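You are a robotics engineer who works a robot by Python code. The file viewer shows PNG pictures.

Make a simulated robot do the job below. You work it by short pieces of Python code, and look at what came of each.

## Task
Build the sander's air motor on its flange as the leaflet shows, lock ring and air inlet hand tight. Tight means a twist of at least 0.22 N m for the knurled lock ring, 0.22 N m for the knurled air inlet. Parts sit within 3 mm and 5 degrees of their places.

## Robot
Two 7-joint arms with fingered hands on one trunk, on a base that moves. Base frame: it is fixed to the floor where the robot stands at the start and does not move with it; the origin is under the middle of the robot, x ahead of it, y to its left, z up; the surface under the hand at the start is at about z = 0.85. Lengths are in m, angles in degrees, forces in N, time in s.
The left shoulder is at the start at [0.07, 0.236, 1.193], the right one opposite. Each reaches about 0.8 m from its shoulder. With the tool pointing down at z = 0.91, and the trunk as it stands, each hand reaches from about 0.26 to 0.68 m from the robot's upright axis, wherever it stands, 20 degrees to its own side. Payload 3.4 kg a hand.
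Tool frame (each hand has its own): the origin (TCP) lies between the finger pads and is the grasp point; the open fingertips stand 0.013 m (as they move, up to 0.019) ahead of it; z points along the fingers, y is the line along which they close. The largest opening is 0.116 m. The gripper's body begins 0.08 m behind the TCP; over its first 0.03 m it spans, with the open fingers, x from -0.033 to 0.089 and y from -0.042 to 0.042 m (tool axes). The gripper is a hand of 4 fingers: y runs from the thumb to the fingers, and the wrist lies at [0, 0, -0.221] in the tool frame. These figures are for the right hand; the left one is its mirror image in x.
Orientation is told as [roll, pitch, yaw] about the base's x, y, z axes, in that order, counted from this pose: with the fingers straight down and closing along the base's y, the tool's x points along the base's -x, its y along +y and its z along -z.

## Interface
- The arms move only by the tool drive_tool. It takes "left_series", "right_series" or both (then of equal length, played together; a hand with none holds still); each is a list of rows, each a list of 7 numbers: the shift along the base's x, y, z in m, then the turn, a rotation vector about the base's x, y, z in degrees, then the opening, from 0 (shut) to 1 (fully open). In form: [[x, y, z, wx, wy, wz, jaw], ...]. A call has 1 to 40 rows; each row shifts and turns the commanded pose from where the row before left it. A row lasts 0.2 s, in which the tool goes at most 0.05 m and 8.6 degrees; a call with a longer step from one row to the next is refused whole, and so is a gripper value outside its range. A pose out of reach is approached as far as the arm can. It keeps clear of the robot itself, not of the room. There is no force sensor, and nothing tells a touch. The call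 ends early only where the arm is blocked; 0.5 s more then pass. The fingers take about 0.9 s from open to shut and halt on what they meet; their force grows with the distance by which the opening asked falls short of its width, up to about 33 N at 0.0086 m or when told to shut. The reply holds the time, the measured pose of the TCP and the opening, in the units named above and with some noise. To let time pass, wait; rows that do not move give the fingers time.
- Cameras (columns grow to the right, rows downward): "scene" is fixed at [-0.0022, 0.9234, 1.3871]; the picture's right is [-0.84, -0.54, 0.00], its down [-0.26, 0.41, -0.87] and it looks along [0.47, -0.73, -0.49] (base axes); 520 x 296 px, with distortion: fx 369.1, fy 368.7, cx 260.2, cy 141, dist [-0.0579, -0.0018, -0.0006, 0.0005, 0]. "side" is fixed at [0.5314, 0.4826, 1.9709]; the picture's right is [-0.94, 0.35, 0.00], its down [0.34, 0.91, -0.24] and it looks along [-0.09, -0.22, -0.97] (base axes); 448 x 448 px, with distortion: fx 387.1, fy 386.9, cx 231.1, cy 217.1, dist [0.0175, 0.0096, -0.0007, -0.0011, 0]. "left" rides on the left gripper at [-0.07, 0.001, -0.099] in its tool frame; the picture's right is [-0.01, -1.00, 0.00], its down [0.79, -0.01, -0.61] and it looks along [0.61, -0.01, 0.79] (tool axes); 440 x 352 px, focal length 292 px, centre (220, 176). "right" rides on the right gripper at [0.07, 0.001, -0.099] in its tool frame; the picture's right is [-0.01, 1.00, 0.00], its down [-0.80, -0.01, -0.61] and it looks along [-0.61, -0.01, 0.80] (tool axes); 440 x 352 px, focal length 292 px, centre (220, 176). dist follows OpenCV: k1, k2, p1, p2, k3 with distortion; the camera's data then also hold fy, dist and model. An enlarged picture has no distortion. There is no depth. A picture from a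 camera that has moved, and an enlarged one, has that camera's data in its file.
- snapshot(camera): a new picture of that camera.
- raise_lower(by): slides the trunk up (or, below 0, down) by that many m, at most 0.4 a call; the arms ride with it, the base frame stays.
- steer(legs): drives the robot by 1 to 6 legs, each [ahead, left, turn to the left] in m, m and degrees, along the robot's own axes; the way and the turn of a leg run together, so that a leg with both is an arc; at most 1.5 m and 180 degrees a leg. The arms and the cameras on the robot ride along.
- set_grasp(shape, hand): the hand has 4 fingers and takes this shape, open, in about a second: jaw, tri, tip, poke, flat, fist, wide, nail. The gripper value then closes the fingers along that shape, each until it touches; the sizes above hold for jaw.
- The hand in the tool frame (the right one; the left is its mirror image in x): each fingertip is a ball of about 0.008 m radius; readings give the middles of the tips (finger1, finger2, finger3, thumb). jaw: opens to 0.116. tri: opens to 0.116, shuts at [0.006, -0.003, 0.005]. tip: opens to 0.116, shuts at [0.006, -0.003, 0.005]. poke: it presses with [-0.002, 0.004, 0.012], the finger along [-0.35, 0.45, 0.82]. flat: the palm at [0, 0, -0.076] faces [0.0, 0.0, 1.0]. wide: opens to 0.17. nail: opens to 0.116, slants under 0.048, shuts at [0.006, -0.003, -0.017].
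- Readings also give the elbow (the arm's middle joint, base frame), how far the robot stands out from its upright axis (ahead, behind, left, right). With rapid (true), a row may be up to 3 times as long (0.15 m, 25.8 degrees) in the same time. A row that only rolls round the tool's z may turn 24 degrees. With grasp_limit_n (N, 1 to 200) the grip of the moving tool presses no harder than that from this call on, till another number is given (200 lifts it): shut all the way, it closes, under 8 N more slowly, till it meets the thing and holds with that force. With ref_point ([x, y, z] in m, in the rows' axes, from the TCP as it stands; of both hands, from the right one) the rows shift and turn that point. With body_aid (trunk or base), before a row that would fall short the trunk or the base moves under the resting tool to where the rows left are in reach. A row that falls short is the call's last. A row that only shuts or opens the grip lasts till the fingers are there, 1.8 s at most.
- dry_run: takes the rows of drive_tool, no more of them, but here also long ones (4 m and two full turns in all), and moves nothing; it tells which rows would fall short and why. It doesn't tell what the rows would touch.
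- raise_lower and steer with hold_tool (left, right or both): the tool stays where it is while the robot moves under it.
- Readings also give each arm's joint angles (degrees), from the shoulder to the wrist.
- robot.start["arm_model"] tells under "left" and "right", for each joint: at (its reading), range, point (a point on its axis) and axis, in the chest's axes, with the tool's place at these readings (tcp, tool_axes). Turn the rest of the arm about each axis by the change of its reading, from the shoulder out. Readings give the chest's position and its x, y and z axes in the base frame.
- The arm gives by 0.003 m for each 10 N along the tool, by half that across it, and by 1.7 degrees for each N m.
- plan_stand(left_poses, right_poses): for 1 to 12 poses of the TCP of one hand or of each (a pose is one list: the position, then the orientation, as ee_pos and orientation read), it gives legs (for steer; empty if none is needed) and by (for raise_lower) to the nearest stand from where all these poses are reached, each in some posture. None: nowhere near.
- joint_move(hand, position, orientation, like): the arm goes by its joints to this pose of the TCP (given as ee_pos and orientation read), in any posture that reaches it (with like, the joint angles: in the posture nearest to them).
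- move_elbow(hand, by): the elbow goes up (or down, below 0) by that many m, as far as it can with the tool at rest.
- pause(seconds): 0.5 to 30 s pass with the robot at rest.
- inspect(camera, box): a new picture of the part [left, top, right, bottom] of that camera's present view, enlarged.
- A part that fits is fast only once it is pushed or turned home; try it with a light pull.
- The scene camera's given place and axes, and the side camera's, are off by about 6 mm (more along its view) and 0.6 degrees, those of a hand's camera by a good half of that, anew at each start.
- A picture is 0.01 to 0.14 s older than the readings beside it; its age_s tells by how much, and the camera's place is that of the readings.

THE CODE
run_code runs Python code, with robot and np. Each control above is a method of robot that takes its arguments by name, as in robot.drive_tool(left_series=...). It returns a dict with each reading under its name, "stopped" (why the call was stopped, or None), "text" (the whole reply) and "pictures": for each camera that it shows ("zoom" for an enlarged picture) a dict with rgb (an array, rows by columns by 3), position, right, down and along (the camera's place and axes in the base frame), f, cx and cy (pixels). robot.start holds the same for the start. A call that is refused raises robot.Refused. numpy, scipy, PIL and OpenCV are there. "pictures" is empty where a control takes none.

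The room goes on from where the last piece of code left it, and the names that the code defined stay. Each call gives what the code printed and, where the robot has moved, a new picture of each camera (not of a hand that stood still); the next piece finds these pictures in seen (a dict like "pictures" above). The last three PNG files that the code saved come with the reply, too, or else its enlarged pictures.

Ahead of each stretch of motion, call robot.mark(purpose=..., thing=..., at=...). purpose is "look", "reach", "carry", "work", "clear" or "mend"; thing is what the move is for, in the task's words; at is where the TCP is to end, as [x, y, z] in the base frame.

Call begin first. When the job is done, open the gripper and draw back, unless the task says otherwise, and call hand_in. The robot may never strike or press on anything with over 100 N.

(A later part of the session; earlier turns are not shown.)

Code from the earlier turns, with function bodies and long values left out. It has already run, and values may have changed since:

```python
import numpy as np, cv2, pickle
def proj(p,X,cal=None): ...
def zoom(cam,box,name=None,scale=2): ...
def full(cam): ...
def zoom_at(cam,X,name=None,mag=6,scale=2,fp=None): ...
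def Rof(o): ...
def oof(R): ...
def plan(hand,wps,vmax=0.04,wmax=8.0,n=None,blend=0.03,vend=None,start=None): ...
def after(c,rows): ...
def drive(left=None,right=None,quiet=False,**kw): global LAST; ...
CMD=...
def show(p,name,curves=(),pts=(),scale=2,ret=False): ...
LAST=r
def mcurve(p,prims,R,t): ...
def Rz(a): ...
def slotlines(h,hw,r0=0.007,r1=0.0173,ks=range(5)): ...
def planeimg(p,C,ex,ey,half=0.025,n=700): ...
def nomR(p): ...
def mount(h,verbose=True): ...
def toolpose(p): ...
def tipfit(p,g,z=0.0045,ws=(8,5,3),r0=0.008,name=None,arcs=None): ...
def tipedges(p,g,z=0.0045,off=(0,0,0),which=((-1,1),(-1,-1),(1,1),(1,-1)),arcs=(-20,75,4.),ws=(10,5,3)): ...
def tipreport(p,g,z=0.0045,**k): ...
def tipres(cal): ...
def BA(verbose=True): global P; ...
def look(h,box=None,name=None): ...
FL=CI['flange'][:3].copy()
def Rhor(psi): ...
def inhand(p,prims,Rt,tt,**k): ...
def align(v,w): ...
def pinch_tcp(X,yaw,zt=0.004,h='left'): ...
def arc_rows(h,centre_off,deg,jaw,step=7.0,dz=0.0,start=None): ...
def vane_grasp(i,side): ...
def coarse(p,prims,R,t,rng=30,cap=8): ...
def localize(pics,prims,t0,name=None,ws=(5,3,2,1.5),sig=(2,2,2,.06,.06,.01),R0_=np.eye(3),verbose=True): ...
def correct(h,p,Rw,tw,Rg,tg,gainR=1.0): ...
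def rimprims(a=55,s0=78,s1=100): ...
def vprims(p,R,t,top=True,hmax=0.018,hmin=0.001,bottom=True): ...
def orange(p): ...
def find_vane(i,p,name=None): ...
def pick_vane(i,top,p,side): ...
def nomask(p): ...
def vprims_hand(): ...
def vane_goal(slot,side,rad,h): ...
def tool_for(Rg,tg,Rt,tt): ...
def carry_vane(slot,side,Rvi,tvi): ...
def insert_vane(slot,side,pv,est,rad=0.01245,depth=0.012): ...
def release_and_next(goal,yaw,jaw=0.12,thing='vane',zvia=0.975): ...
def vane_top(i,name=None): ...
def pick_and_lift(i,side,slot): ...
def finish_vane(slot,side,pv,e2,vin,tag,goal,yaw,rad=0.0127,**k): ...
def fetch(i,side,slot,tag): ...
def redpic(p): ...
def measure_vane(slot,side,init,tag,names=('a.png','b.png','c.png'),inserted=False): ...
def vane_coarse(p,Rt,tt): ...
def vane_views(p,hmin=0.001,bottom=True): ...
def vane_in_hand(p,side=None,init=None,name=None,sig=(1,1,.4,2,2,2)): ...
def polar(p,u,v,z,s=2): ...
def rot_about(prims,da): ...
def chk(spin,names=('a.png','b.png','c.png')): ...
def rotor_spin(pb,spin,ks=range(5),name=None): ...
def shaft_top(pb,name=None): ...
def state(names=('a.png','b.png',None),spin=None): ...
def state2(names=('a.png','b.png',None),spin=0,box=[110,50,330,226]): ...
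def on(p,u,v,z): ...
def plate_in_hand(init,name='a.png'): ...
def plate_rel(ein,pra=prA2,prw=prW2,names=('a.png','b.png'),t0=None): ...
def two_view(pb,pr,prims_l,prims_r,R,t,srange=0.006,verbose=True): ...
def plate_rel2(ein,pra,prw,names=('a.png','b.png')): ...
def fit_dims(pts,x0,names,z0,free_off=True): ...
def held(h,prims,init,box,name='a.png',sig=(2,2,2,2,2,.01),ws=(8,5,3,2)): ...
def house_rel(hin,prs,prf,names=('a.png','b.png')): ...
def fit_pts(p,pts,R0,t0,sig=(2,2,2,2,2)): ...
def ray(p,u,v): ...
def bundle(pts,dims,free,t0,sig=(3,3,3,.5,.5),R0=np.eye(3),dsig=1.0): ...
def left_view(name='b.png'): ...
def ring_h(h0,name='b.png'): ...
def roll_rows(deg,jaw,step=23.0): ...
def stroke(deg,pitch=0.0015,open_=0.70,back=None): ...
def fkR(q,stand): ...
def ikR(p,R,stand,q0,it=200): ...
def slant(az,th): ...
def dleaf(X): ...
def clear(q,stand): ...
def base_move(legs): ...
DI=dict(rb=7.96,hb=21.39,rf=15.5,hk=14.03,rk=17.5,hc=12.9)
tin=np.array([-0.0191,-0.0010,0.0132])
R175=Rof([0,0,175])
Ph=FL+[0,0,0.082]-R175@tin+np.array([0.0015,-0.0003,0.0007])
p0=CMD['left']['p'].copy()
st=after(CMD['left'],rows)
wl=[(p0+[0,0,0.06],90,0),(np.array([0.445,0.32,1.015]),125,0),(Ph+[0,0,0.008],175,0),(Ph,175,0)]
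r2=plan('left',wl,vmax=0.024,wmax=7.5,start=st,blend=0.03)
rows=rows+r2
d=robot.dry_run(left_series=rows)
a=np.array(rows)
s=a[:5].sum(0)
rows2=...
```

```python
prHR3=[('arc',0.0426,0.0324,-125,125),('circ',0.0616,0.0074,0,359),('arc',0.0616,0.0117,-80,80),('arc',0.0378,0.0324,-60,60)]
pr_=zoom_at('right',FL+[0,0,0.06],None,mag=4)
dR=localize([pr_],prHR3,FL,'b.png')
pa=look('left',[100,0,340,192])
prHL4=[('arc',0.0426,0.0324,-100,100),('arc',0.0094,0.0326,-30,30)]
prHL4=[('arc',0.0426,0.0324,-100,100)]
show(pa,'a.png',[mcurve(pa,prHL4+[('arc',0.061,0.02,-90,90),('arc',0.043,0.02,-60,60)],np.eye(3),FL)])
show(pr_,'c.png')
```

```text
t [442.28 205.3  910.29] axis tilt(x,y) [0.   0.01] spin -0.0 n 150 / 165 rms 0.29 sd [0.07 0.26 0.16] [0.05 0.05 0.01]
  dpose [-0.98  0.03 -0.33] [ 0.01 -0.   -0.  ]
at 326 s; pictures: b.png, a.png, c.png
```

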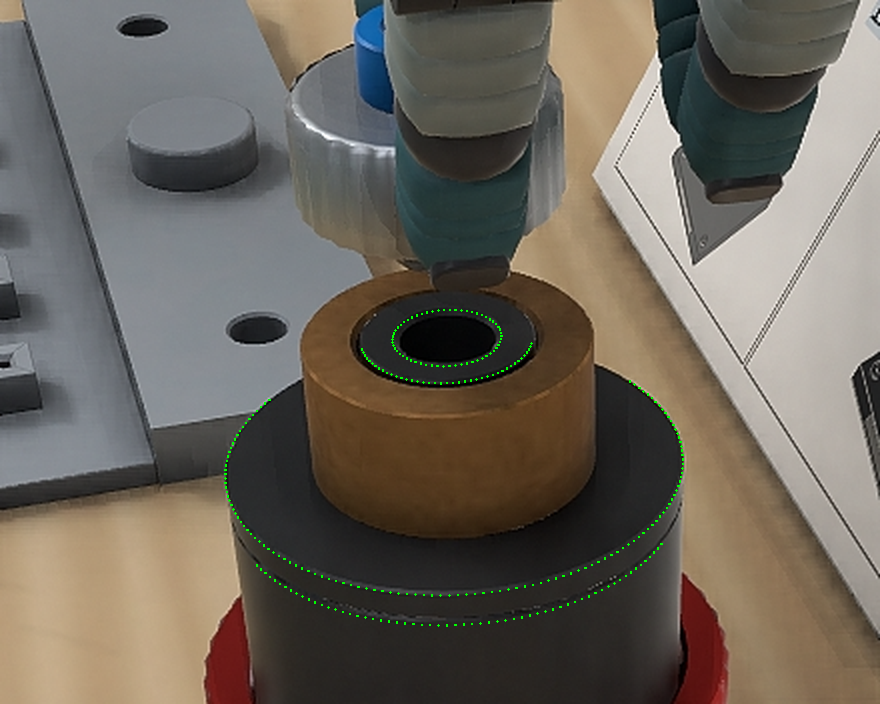

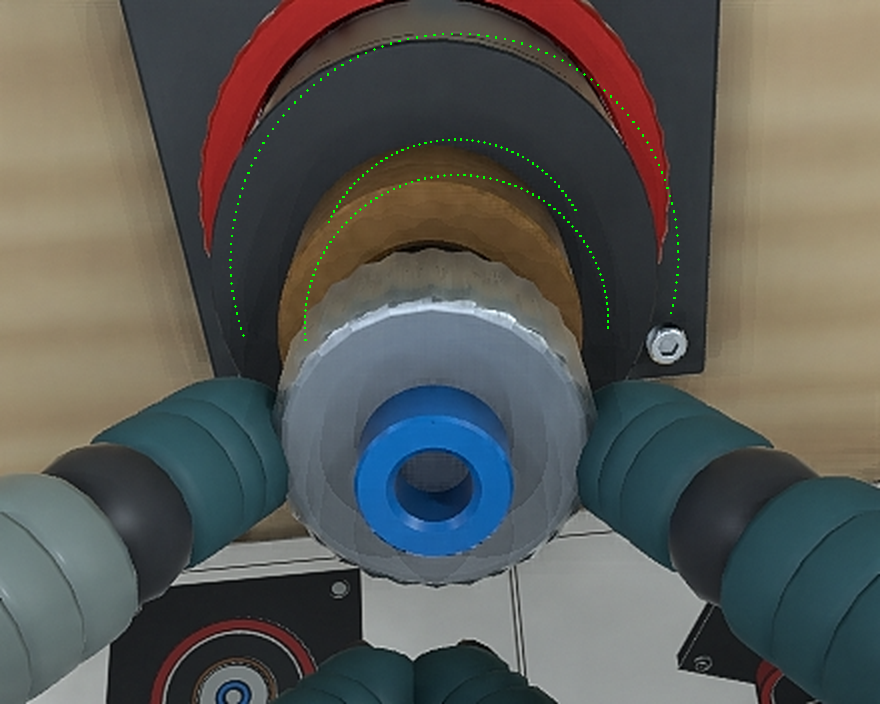

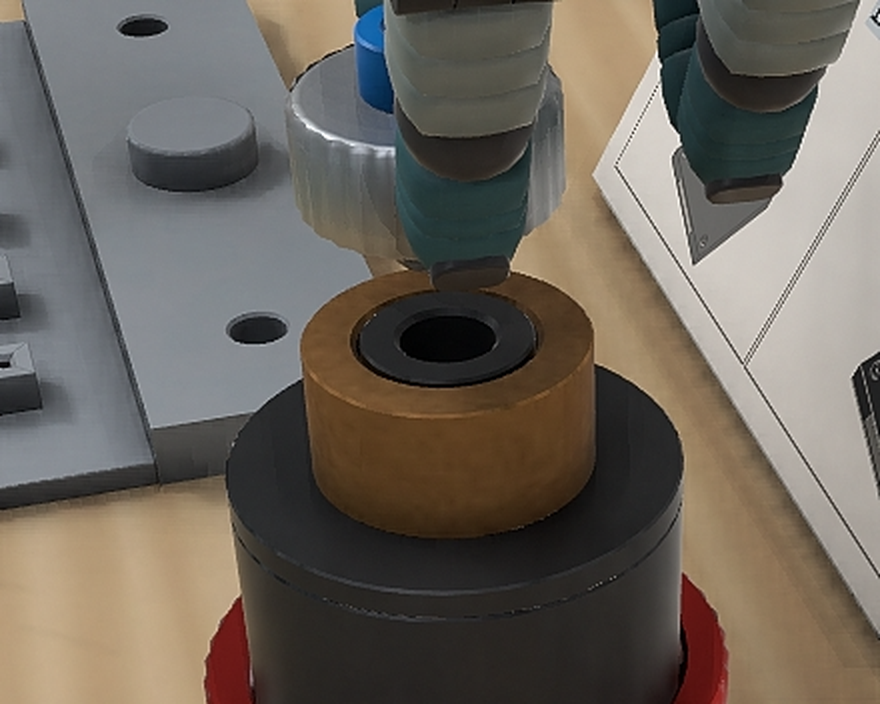

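```python
prHL4=[('arc',0.0426,0.0324,-100,100),('arc',0.0607,0.0198,-80,80),('arc',0.0378,0.0324,-45,45)]
dL=localize([pa],prHL4,FL,None)
R_,t_=toolpose(pa);print('tool',t_,oof(R_),'cmd-act',(CMD['left']['p']-t_)*1000)
ptsL=[(pa,430,249,'rk',None),(pa,432,308,'rf','hk'),(pa,289,440,'rf','hk'),(pa,580,435,'rf','hk'),(pa,436,575,'rf','hk'),(pa,433,420,'rb','hb'),(pa,435,556,'rb','hb'),(pa,357,487,'rb','hb'),(pa,513,484,'rb','hb'),(pa,432,386,'rb','hk'),(pa,436,586,'rk','hc')]
ptsR=[(pr_,287,115,'rk','hc'),(pr_,293,198,'rk',None),(pr_,566,102,'rk','hc'),(pr_,566,183,'rk',None),(pr_,380,257,'rk',None),(pr_,380,148,'rf','hk'),(pr_,356,45,'rb','hb')]
t0=t_+R_@tin
Rb,tb,_=bundle(ptsL,DI,[],t0,sig=(3,3,3,2,2))
Rb,tb,_=bundle(ptsL+ptsR,DI,[],t0,sig=(3,3,3,2,2))
print('in tool',(R_.T@(tb-t_)*1000).round(2))
prIa=[('circ',0.0214,0.00796,0,359),('circ',0.01403,0.0155,0,359),('arc',0,0.0175,-90,90),('arc',0.0129,0.0175,0,359),('arc',-0.008,0.006,-90,90)]
show(pa,'a.png',[mcurve(pa,prHL4,np.eye(3),FL),mcurve(pa,prIa,Rb,tb)])
show(pr_,'b.png',[mcurve(pr_,prIa,Rb,tb)])
```

```text
t [441.46 202.39 910.72] axis tilt(x,y) [ 0.01 -0.01] spin 0.0 n 119 / 134 rms 0.31 sd [0.06 0.05 0.25] [0.06 0.06 0.01]
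  dpose [-0.17  2.99 -0.73] [-0.01 -0.01 -0.  ]
tool [0.4599 0.202  1.0055] [  0.0894   0.4684 174.9047] cmd-act [1.8842 0.4269 0.4038]
t-FL [-0.72  0.06 80.65] axis [-0.25  0.17] {'rb': 7.96, 'hb': 21.39, 'rf': 15.5, 'hk': 14.03, 'rk': 17.5, 'hc': 12.9} res [-0.2  0.5  0.  -0.  -0.2 -0.3  0.  -0.1 -0.1 -0.1  0.1]
t-FL [-1.1   0.27 81.54] axis [-0.17 -0.34] {'rb': 7.96, 'hb': 21.39, 'rf': 15.5, 'hk': 14.03, 'rk': 17.5, 'hc': 12.9} res [-0.3  0.4 -0.1 -0.2 -0.3 -0.2 -0.2 -0.1 -0.1 -0.  -0.1 -0.2  0.4  0.4  0.4 -0.6  0.2  0.4]
in tool [-20.02  -1.92  13.79]
at 326 s; pictures: a.png, b.png
```

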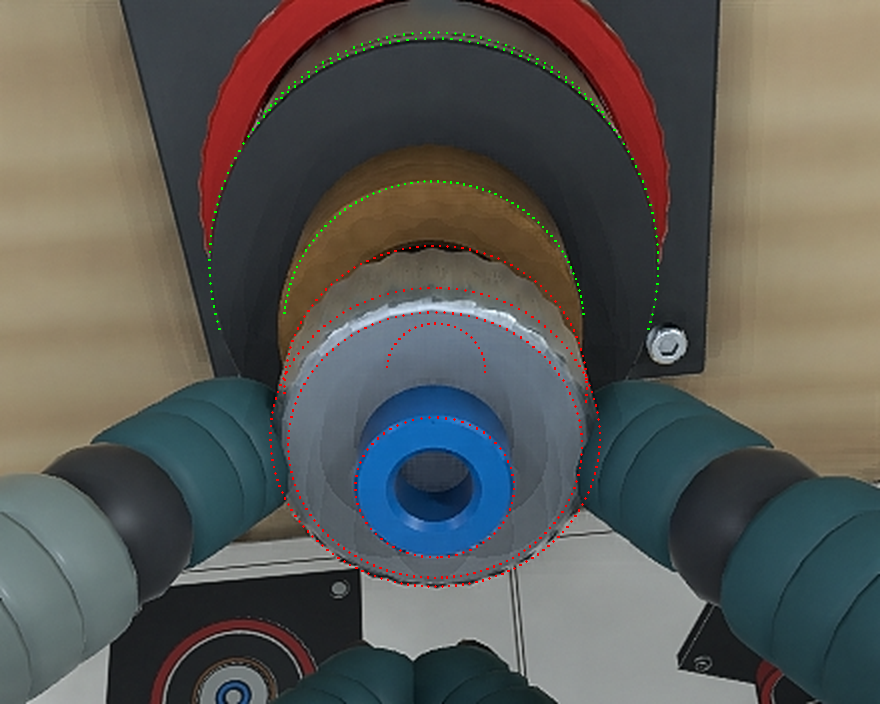

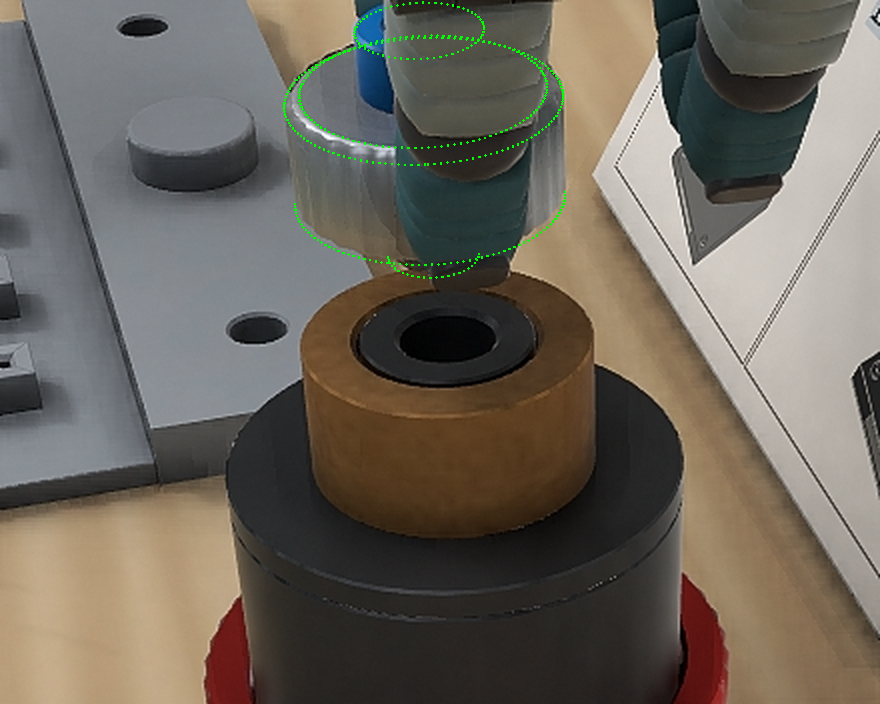

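```python
rows=[[0.0006,-0.0001,-0.002,0,0,0,0],[0.0005,-0.0001,-0.004,0,0,0,0],[0,0,-0.004,0,0,0,0],[0,0,-0.0025,0,0,0,0],[0,0,-0.0015,0,0,0,0],[0,0,-0.001,0,0,0,0]]
r=drive(left=rows,grasp_limit_n=12)
print((np.array(LAST['left_fingertips'])*1000).round(1))
pr2=zoom_at('right',FL+[0,0,0.06],None,mag=4)
dR=localize([pr2],prHR3,FL,None)
pb=look('left',[100,0,340,192])
dL=localize([pb],prHL4[:1]+prHL4[2:],FL,None)
R_,t_=toolpose(pb);print('tool',t_,oof(R_),'cmd-act',(CMD['left']['p']-t_)*1000)
tin=np.array([-0.02002,-0.00192,0.01379])
print('inlet if unmoved in hand',((t_+R_@tin-FL)*1000).round(2))
show(pb,'a.png',[mcurve(pb,prHL4,np.eye(3),FL),mcurve(pb,prIa,np.eye(3),t_+R_@tin)])
show(pr2,'b.png',[mcurve(pr2,prIa[:4],np.eye(3),t_+R_@tin)])
show(pr2,'c.png')
```

```text
left t 327.4 cmd [0.4628 0.2022 0.9909] [  0.   0. 175.] 0 | read [0.4616, 0.201, 0.9906] [0.1, 0.3, 174.9] gap 0.0202 q [86.8, 30.2, -79.5, 106.6, -90.5, 99.1, 161.1]
[[-18.7  20.4   4.1]
 [ 19.2   6.2   3.5]
 [ 18.7  -4.9   4. ]
 [-17.7 -23.5   4.5]]
t [442.39 205.6  910.3 ] axis tilt(x,y) [-0.  0.] spin 0.0 n 131 / 144 rms 0.26 sd [0.07 0.26 0.16] [0.05 0.05 0.01]
  dpose [-1.08 -0.25 -0.32] [0. 0. 0.]
t [441.44 203.57 913.37] axis tilt(x,y) [-0.  0.] spin 0.0 n 86 / 98 rms 0.33 sd [0.06 0.06 0.3 ] [0.06 0.06 0.01]
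  dpose [-0.13  1.78 -3.37] [0. 0. 0.]
tool [0.4609 0.2023 0.9876] [  0.0627   0.4077 174.7812] cmd-act [ 1.9537 -0.0646  3.3206]
inlet if unmoved in hand [-0.08  0.61 63.65]
at 327 s; pictures: scene, left, side, a.png, b.png, c.png
```

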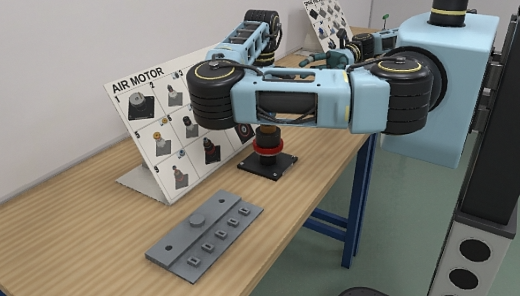

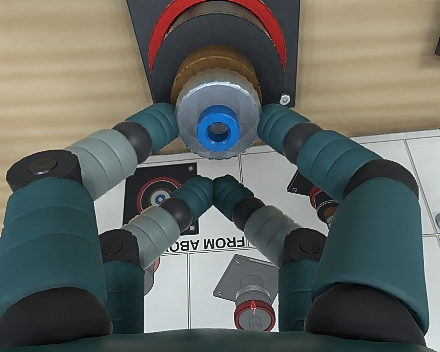

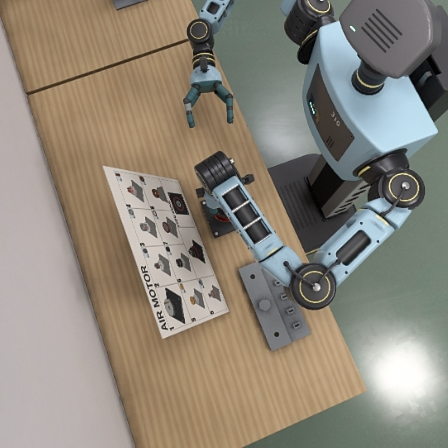

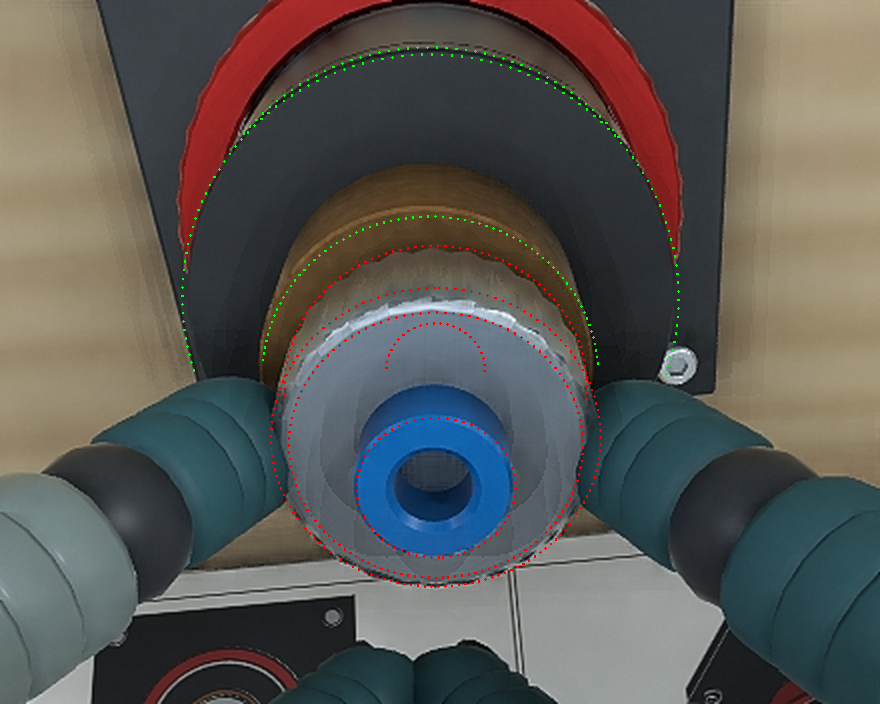

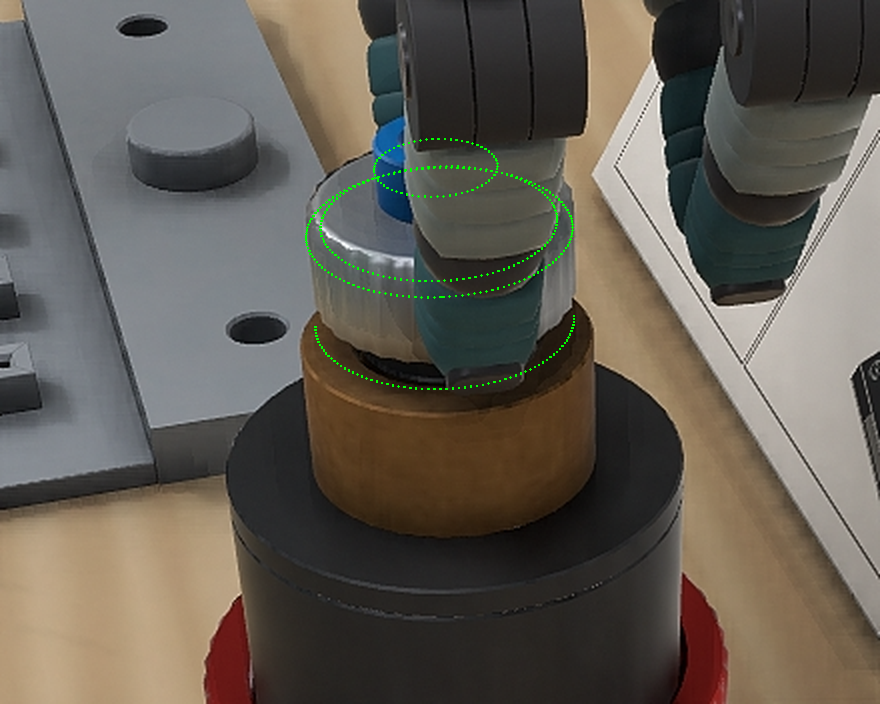

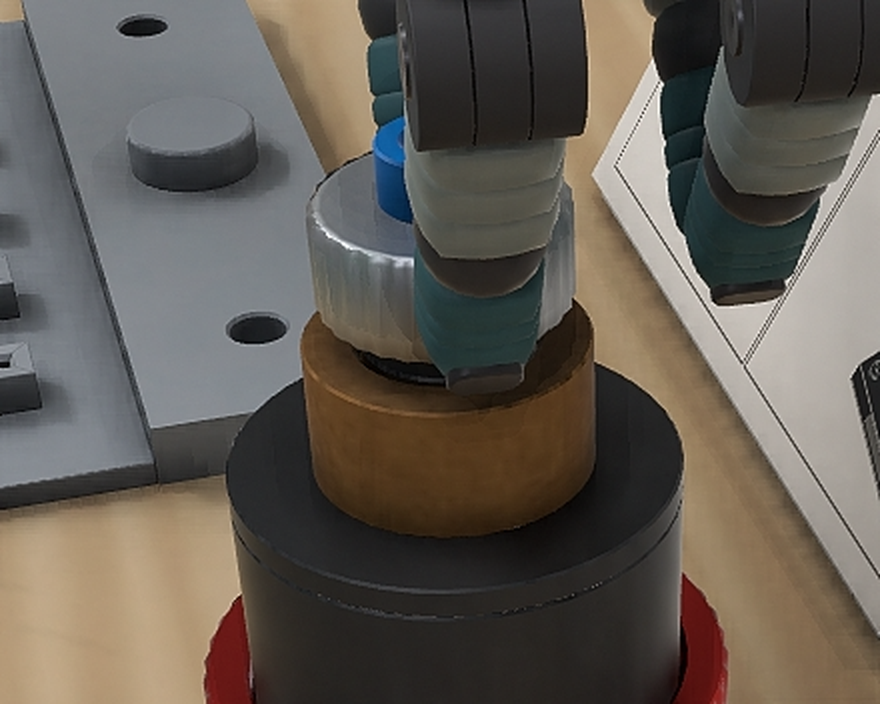

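```python
r=drive(left=[[0,0,-0.0012,0,0,0,0],[0,0,-0.0013,0,0,0,0]],grasp_limit_n=12)
print((np.array(LAST['left_fingertips'])*1000).round(1))
BOXR=None
pr3=zoom_at('right',FL+[0,0,0.06],None,mag=4)
dR=localize([pr3],prHR3,FL,None)
pc=look('left',[100,0,340,192],'a.png')
import cv2
def shift(p,q,box,rng=25):
    l,t,r_,b=[int(v/2) for v in box]
    A=cv2.resize(p['rgb'],None,fx=4,fy=4,interpolation=cv2.INTER_CUBIC).astype(np.float32);B=cv2.resize(q['rgb'],None,fx=4,fy=4,interpolation=cv2.INTER_CUBIC).astype(np.float32)
    T=A[t*4:b*4,l*4:r_*4];l2=max(0,(l-rng)*4);t2=max(0,(t-rng)*4);S=B[t2:(b+rng)*4,l2:(r_+rng)*4]
    m=cv2.matchTemplate(S,T,cv2.TM_CCOEFF_NORMED);_,mx,_,loc=cv2.minMaxLoc(m)
    return np.array([loc[0]+l2-l*4,loc[1]+t2-t*4])/2,round(mx,3)
print(pr3['rgb'].shape)
print('housing',shift(pr2,pr3,[220,420,690,640]),'inlet',shift(pr2,pr3,[320,190,405,300]),'finger',shift(pr2,pr3,[420,150,570,290]),'far finger',shift(pr2,pr3,[700,100,850,290]))
print('in hand',shift(pb,pc,[340,370,530,570]),'scene',shift(pb,pc,[200,20,660,230]))
show(pr3,'c.png')
```

```text
left t 328.0 cmd [0.4628 0.2022 0.9884] [  0.   0. 175.] 0 | read [0.4618, 0.2012, 0.9896] [0.1, 0.3, 174.8] gap 0.0202 q [86.7, 30.1, -79.6, 106.6, -90.6, 99.0, 161.1]
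[[-18.7  20.4   4.1]
 [ 19.2   6.2   3.5]
 [ 18.7  -4.9   4. ]
 [-17.7 -23.5   4.5]]
t [442.8  205.84 910.11] axis tilt(x,y) [0. 0.] spin -0.0 n 121 / 133 rms 0.27 sd [0.08 0.28 0.18] [0.06 0.05 0.01]
  dpose [-1.5  -0.49 -0.13] [ 0. -0.  0.]
(352, 440, 3)
housing (array([2., 0.]), 0.987) inlet (array([4., 9.]), 0.976) finger (array([ 3.5, 13.5]), 0.966) far finger (array([ 2.5, 13. ]), 0.958)
in hand (array([1.5, 1.5]), 0.97) scene (array([ 3.5, -0.5]), 0.944)
at 328 s; pictures: scene, side, a.png, c.png
```

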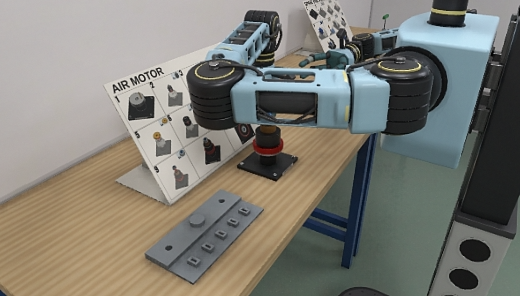

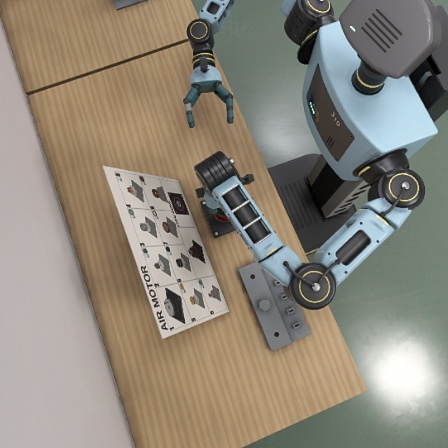

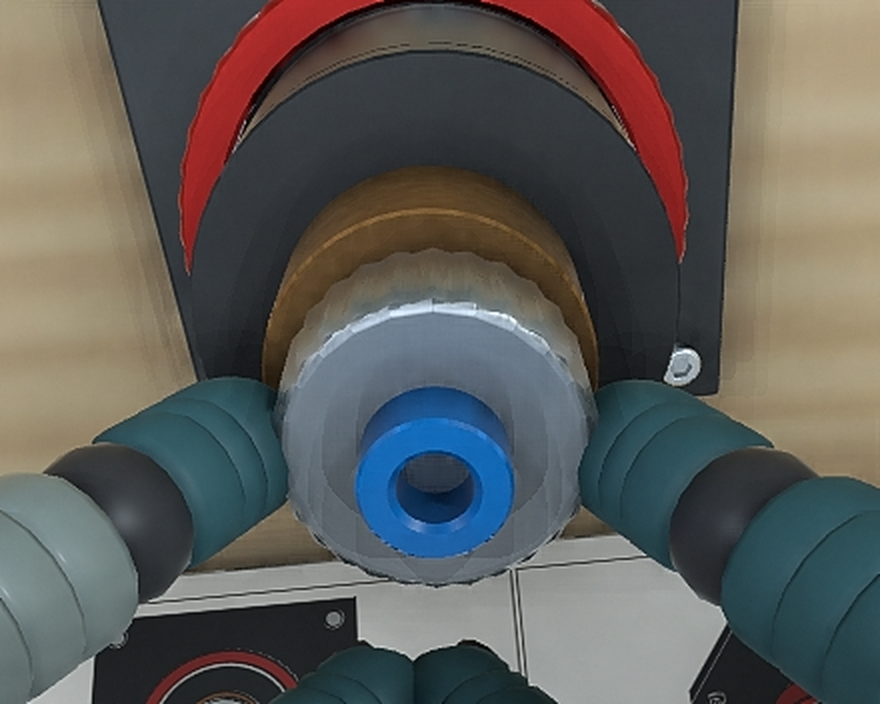

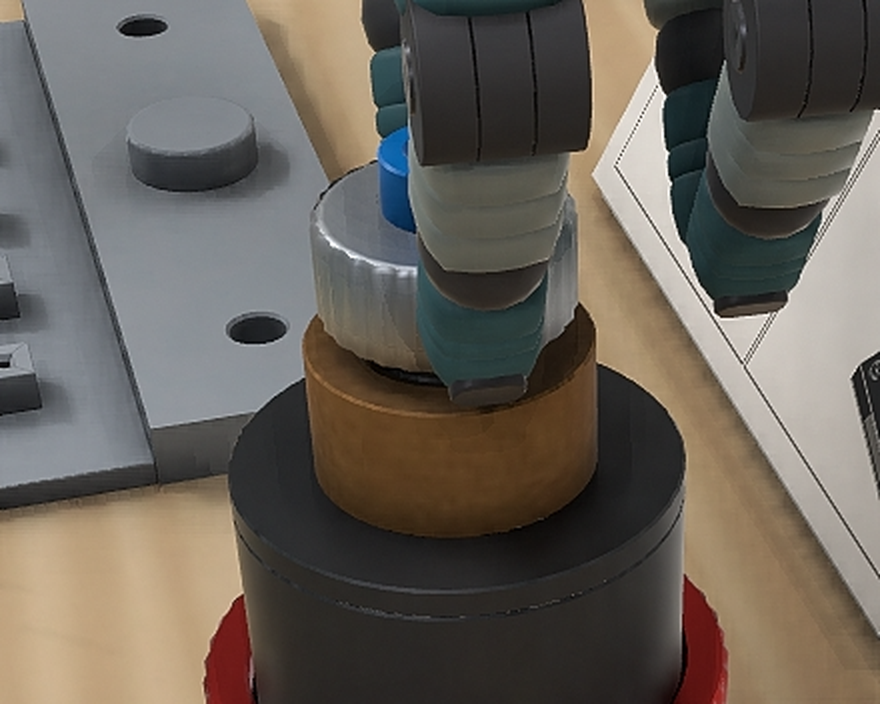

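```python
cin=np.array([-0.0197,-0.0017,0])
off=CMD['left']['R']@cin
rows=arc_rows('left',off,-160,0,step=8.4,dz=-0.0006)
rows[0][2]-=0.0006
print(len(rows),np.array(rows)[:,5].round(1))
robot.mark(purpose='work',thing='air inlet',at=[float(x) for x in after(CMD['left'],rows)['p']])
r=drive(left=rows,grasp_limit_n=12)
print((np.array(LAST['left_fingertips'])*1000).round(1))
BOXR=None
pr4=zoom_at('right',FL+[0,0,0.06],'c.png',mag=4)
pd=look('left',[100,0,340,192],'a.png')
print('housing',shift(pr2,pr4,[220,480,690,640]),'tray',shift(pr2,pr4,[110,90,300,350]))
print('in hand',shift(pb,pd,[340,370,530,570]))
```

```text
21 [-4. -8. -8. -8. -8. -8. -8. -8. -8. -8. -8. -8. -8. -8. -8. -8. -8. -8. -8. -8. -4.]
left t 332.7 cmd [0.4239 0.2021 0.9872] [ 0.  0. 15.] 0 | read [0.4221, 0.2018, 0.9877] [0.2, 0.2, 14.8] gap 0.0198 q [86.8, 32.2, -79.8, 115.0, -88.8, 99.0, 7.7]
[[-18.7  20.4   4.1]
 [ 19.2   6.2   3.5]
 [ 18.7  -4.9   4. ]
 [-17.7 -23.5   4.5]]
housing (array([5.5, 7. ]), 0.957) tray (array([-15.5,  -9.5]), 0.284)
in hand (array([-2.,  2.]), 0.788)
at 333 s; pictures: scene, left, side, c.png, a.png
```

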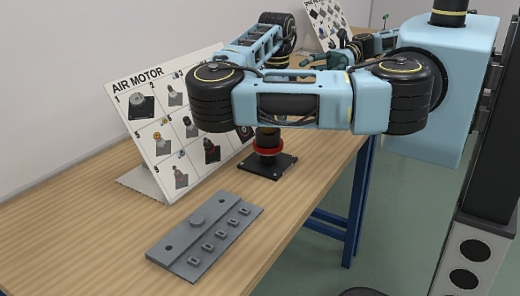

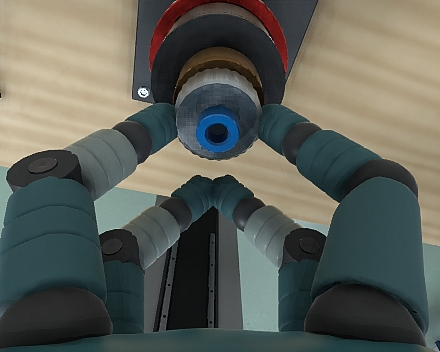

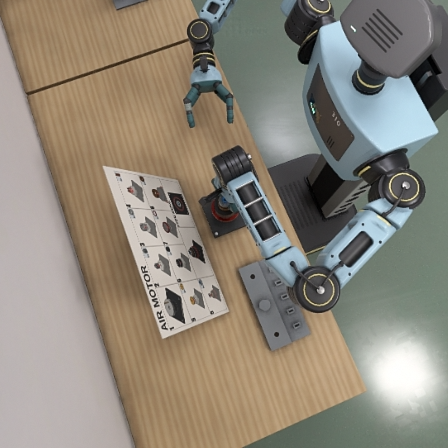

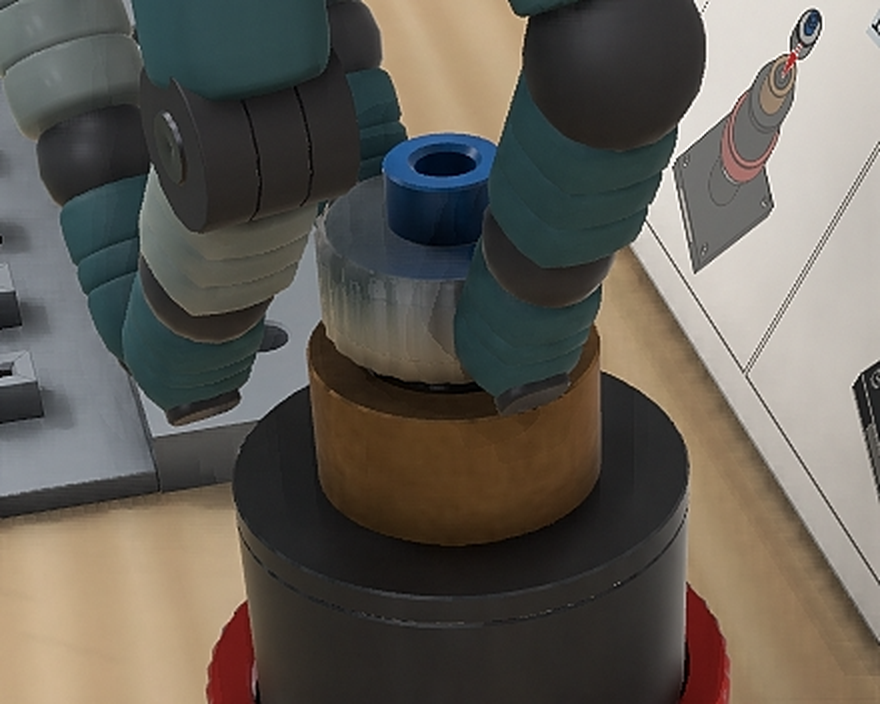

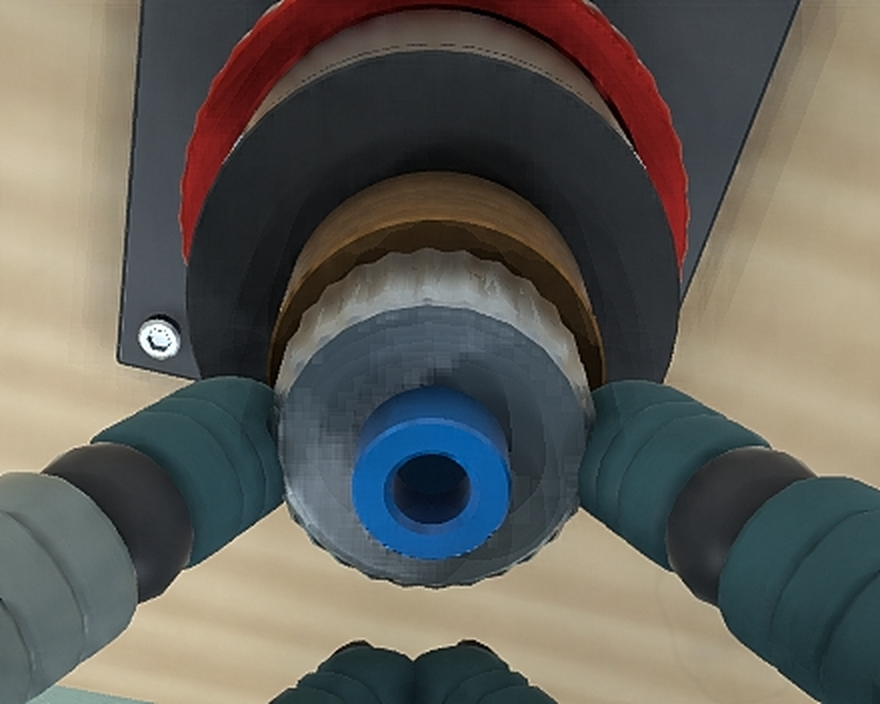

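```python
fp=full('right');uv=proj(fp,FL+[0,0,0.062]);w,h=440/6,352/6
BOXR=[float(uv[0]-w/2),float(uv[1]-h/2),float(uv[0]+w/2),float(uv[1]+h/2)];print(BOXR)
def aligned(p,q):
    s,m=shift(p,q,[560,470,700,600]);s2,m2=shift(p,q,[220,480,690,640]);return s2
s3=shift(pr2,pr3,[220,480,690,640])[0];s4=shift(pr2,pr4,[220,480,690,640])[0];print(s3,s4)
from PIL import Image
def crop(p,s,box=(290,100,480,420),z=3):
    im=Image.fromarray(p['rgb']).resize((880*z,704*z),Image.BICUBIC)
    return np.array(im.crop([int((box[0]+s[0])*z),int((box[1]+s[1])*z),int((box[2]+s[0])*z),int((box[3]+s[1])*z)]))[:960,:569]
im=np.hstack([crop(pr2,[0,0]),crop(pr3,s3),crop(pr4,s4)])
im[::30,:,1]=np.minimum(255,im[::30,:,1].astype(int)+60)
Image.fromarray(im).save('a.png')
```

```text
[169.34723629519996, 51.028956897937164, 242.68056962853328, 109.69562356460382]
[1.5 0. ] [5.5 7. ]
at 333 s; pictures: a.png
```

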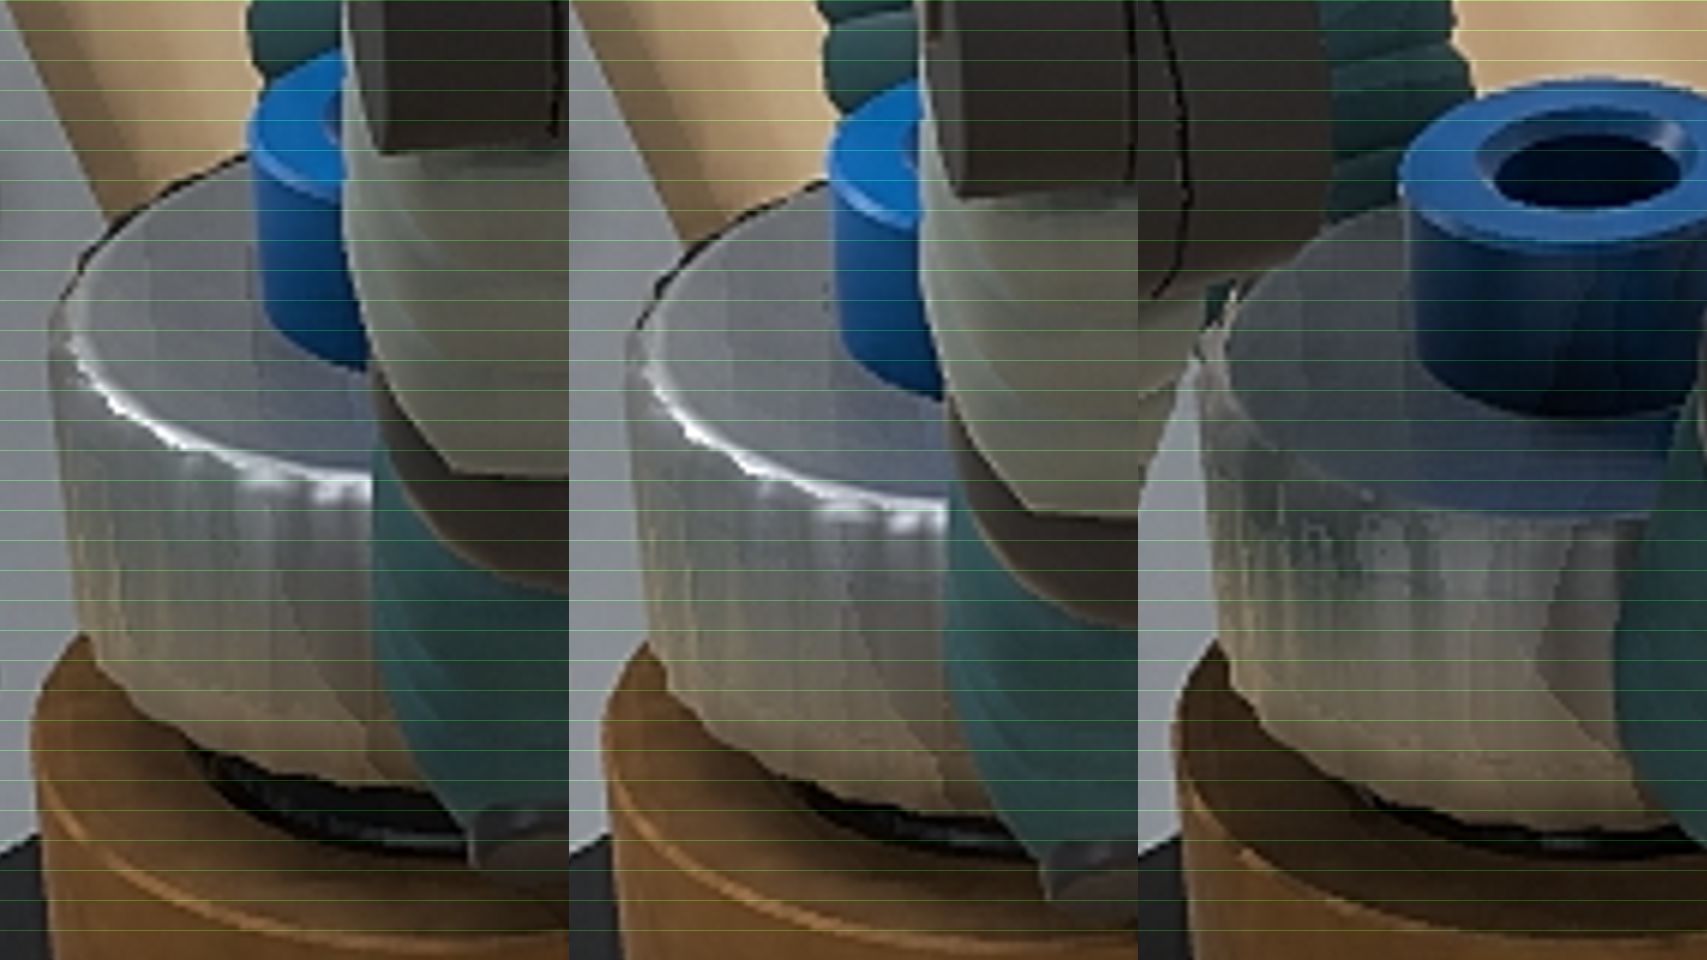

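```python
pz0=zoom('right',BOXR,None)
off=CMD['left']['R']@cin
rows=arc_rows('left',off,-160,0,step=8.4,dz=-0.0005)
robot.mark(purpose='work',thing='air inlet',at=[float(x) for x in after(CMD['left'],rows)['p']])
r=drive(left=rows,grasp_limit_n=12)
print((np.array(LAST['left_fingertips'])*1000).round(1), [ (k,v) for k,v in LAST.items() if 'allow' in k])
pz1=zoom('right',BOXR,'c.png')
show(pz0,'b.png')
pe=look('left',[100,0,340,192],'a.png')
print('housing',shift(pz0,pz1,[150,520,760,700]))
print('in hand',shift(pb,pe,[340,370,530,570]))
```

```text
left t 337.6 cmd [0.4605 0.2155 0.9867] [   0.    0. -145.] 0 | read [0.4588, 0.2154, 0.9877] [0.1, -0.1, -145.2] gap 0.0198 q [85.5, 33.0, -79.2, 108.6, -90.9, 99.0, -160.0]
[[-18.7  20.4   4.1]
 [ 19.2   6.2   3.5]
 [ 18.7  -4.9   4. ]
 [-17.7 -23.5   4.5]] [("left joints allow a turn about the tool's z of", [10.0, -330.0])]
housing (array([-12.,   4.]), 0.914)
in hand (array([-1.5, -1. ]), 0.907)
at 338 s; pictures: scene, left, side, c.png, b.png, a.png
```

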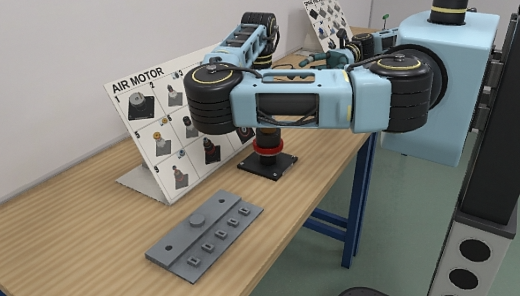

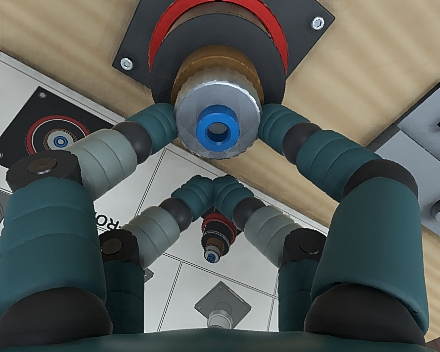

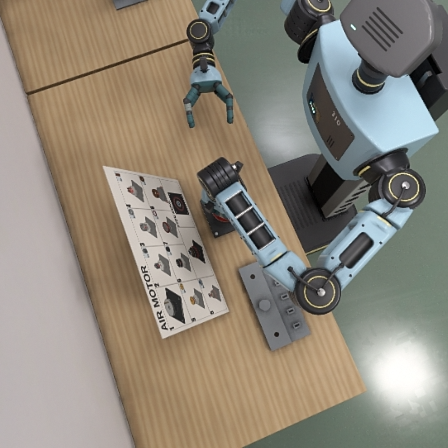

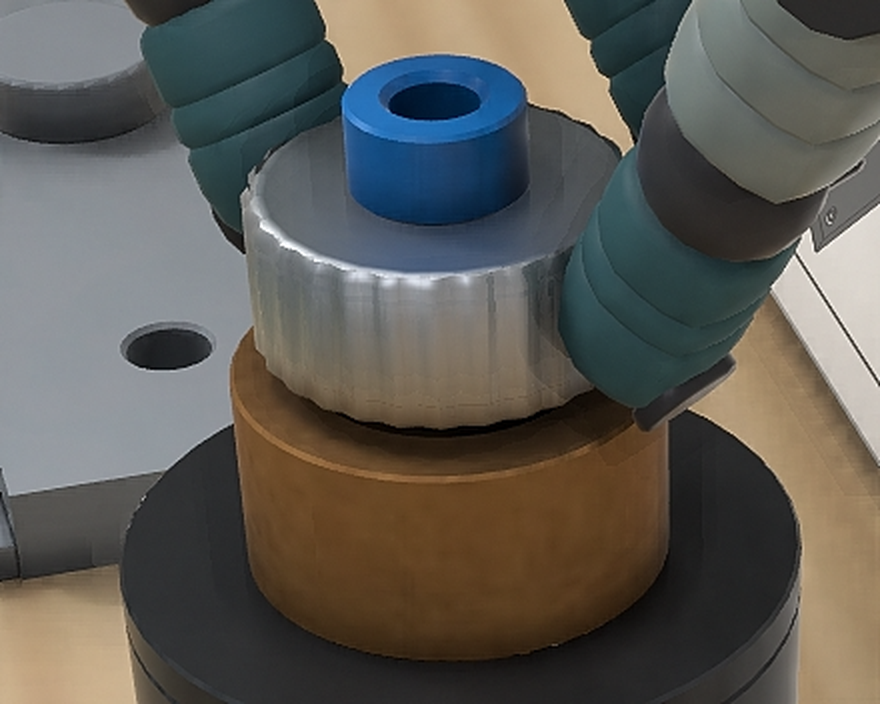

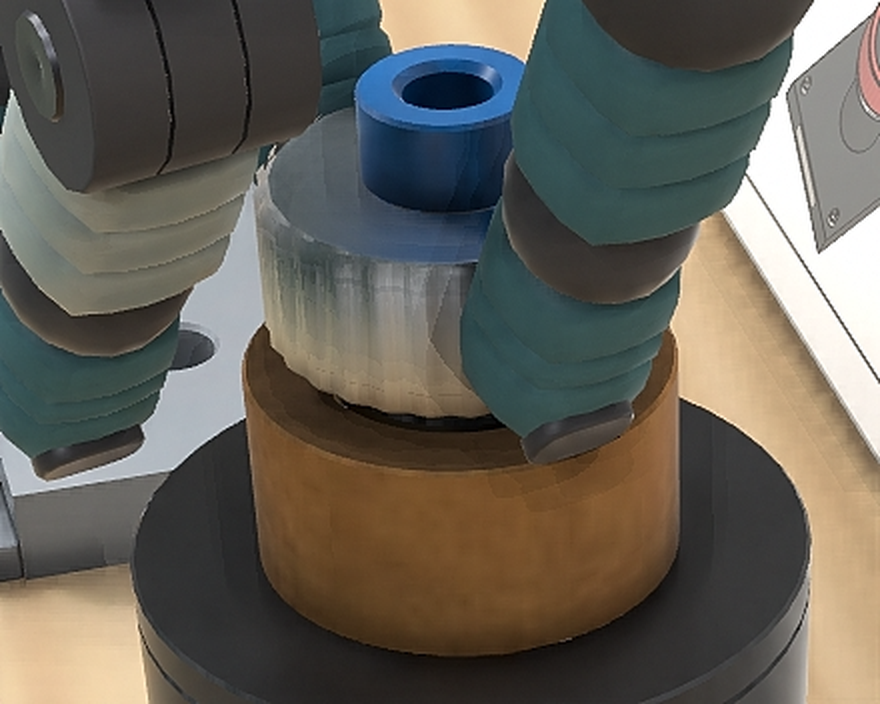

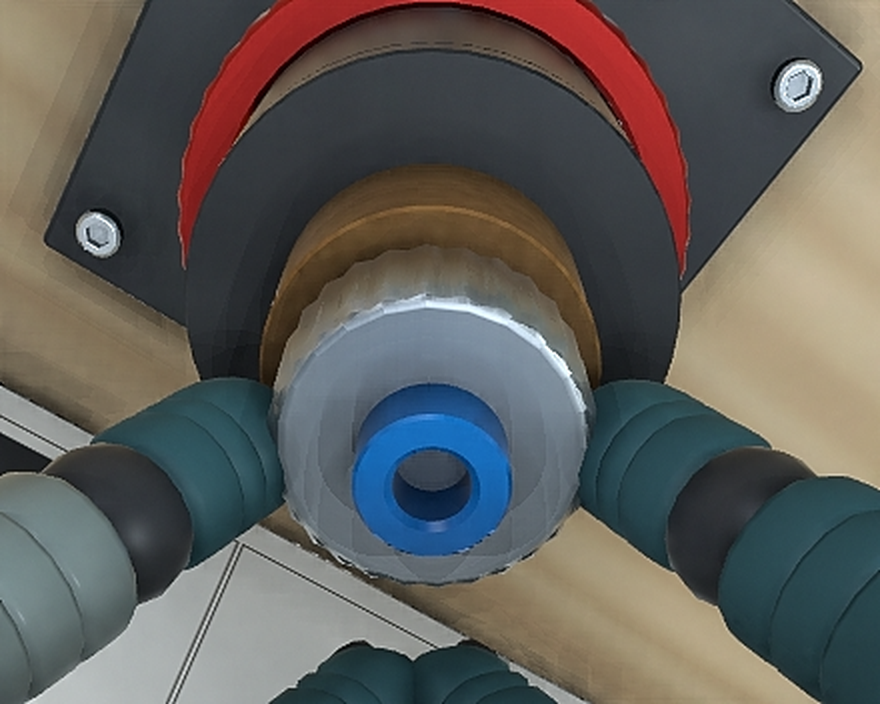

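```python
off=CMD['left']['R']@cin;AX=CMD['left']['p']+off;print(AX)
rows=[[0,0,0,0,0,0,0.38]]
for f,w,j in [(0.25,4,0.38),(0.45,8,0.37),(0.30,8.4,0.33)]:
    rows.append([float(off[0]*f),float(off[1]*f),-0.0006*f,0,0,w,j])
rest=320-20.4;n=13
rows+=[[0,0,0,0,0,(rest-12)/n,0.30]]*n+[[0,0,0,0,0,12,0.26]]+[[0,0,0,0,0,0,0]]
print(len(rows),(rest-12)/n)
d=robot.dry_run(left_series=rows);print(d['text'])
if d['text'].startswith('every'):
    robot.mark(purpose='work',thing='air inlet',at=[float(x) for x in after(CMD['left'],rows)['p']])
    r=drive(left=rows,grasp_limit_n=9)
    print((np.array(LAST['left_fingertips'])*1000).round(1), [ (k,v) for k,v in LAST.items() if 'allow' in k])
    pz2=zoom('right',BOXR,'c.png')
    pf=look('left',[110,60,330,236],'a.png')
    print('housing',shift(pz0,pz2,[150,520,760,700]))
```

```text
[0.4434 0.2056 0.9867]
19 22.123076923076926
every row is in reach
left fingertips at the last pose, as now bent (base frame): [[0.421, 0.187, 0.982], [0.46, 0.197, 0.982], [0.461, 0.207, 0.982], [0.426, 0.23, 0.982]]
left t 343.7 cmd [0.4434 0.2056 0.9861] [  0.   0. 175.] 0 | read [0.4415, 0.2052, 0.9867] [0.1, 0.3, 174.6] gap 0.0129 q [84.8, 32.0, -78.3, 111.6, -91.2, 99.8, 163.7]
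[[-18.9  16.3   4.9]
 [ 19.3  12.6   4.7]
 [ 18.2 -10.8   3.4]
 [-19.  -14.2   3.8]] [("left joints allow a turn about the tool's z of", [330.0, -10.0])]
housing (array([-11.5,   4. ]), 0.965)
at 344 s; pictures: scene, left, side, c.png, a.png
```

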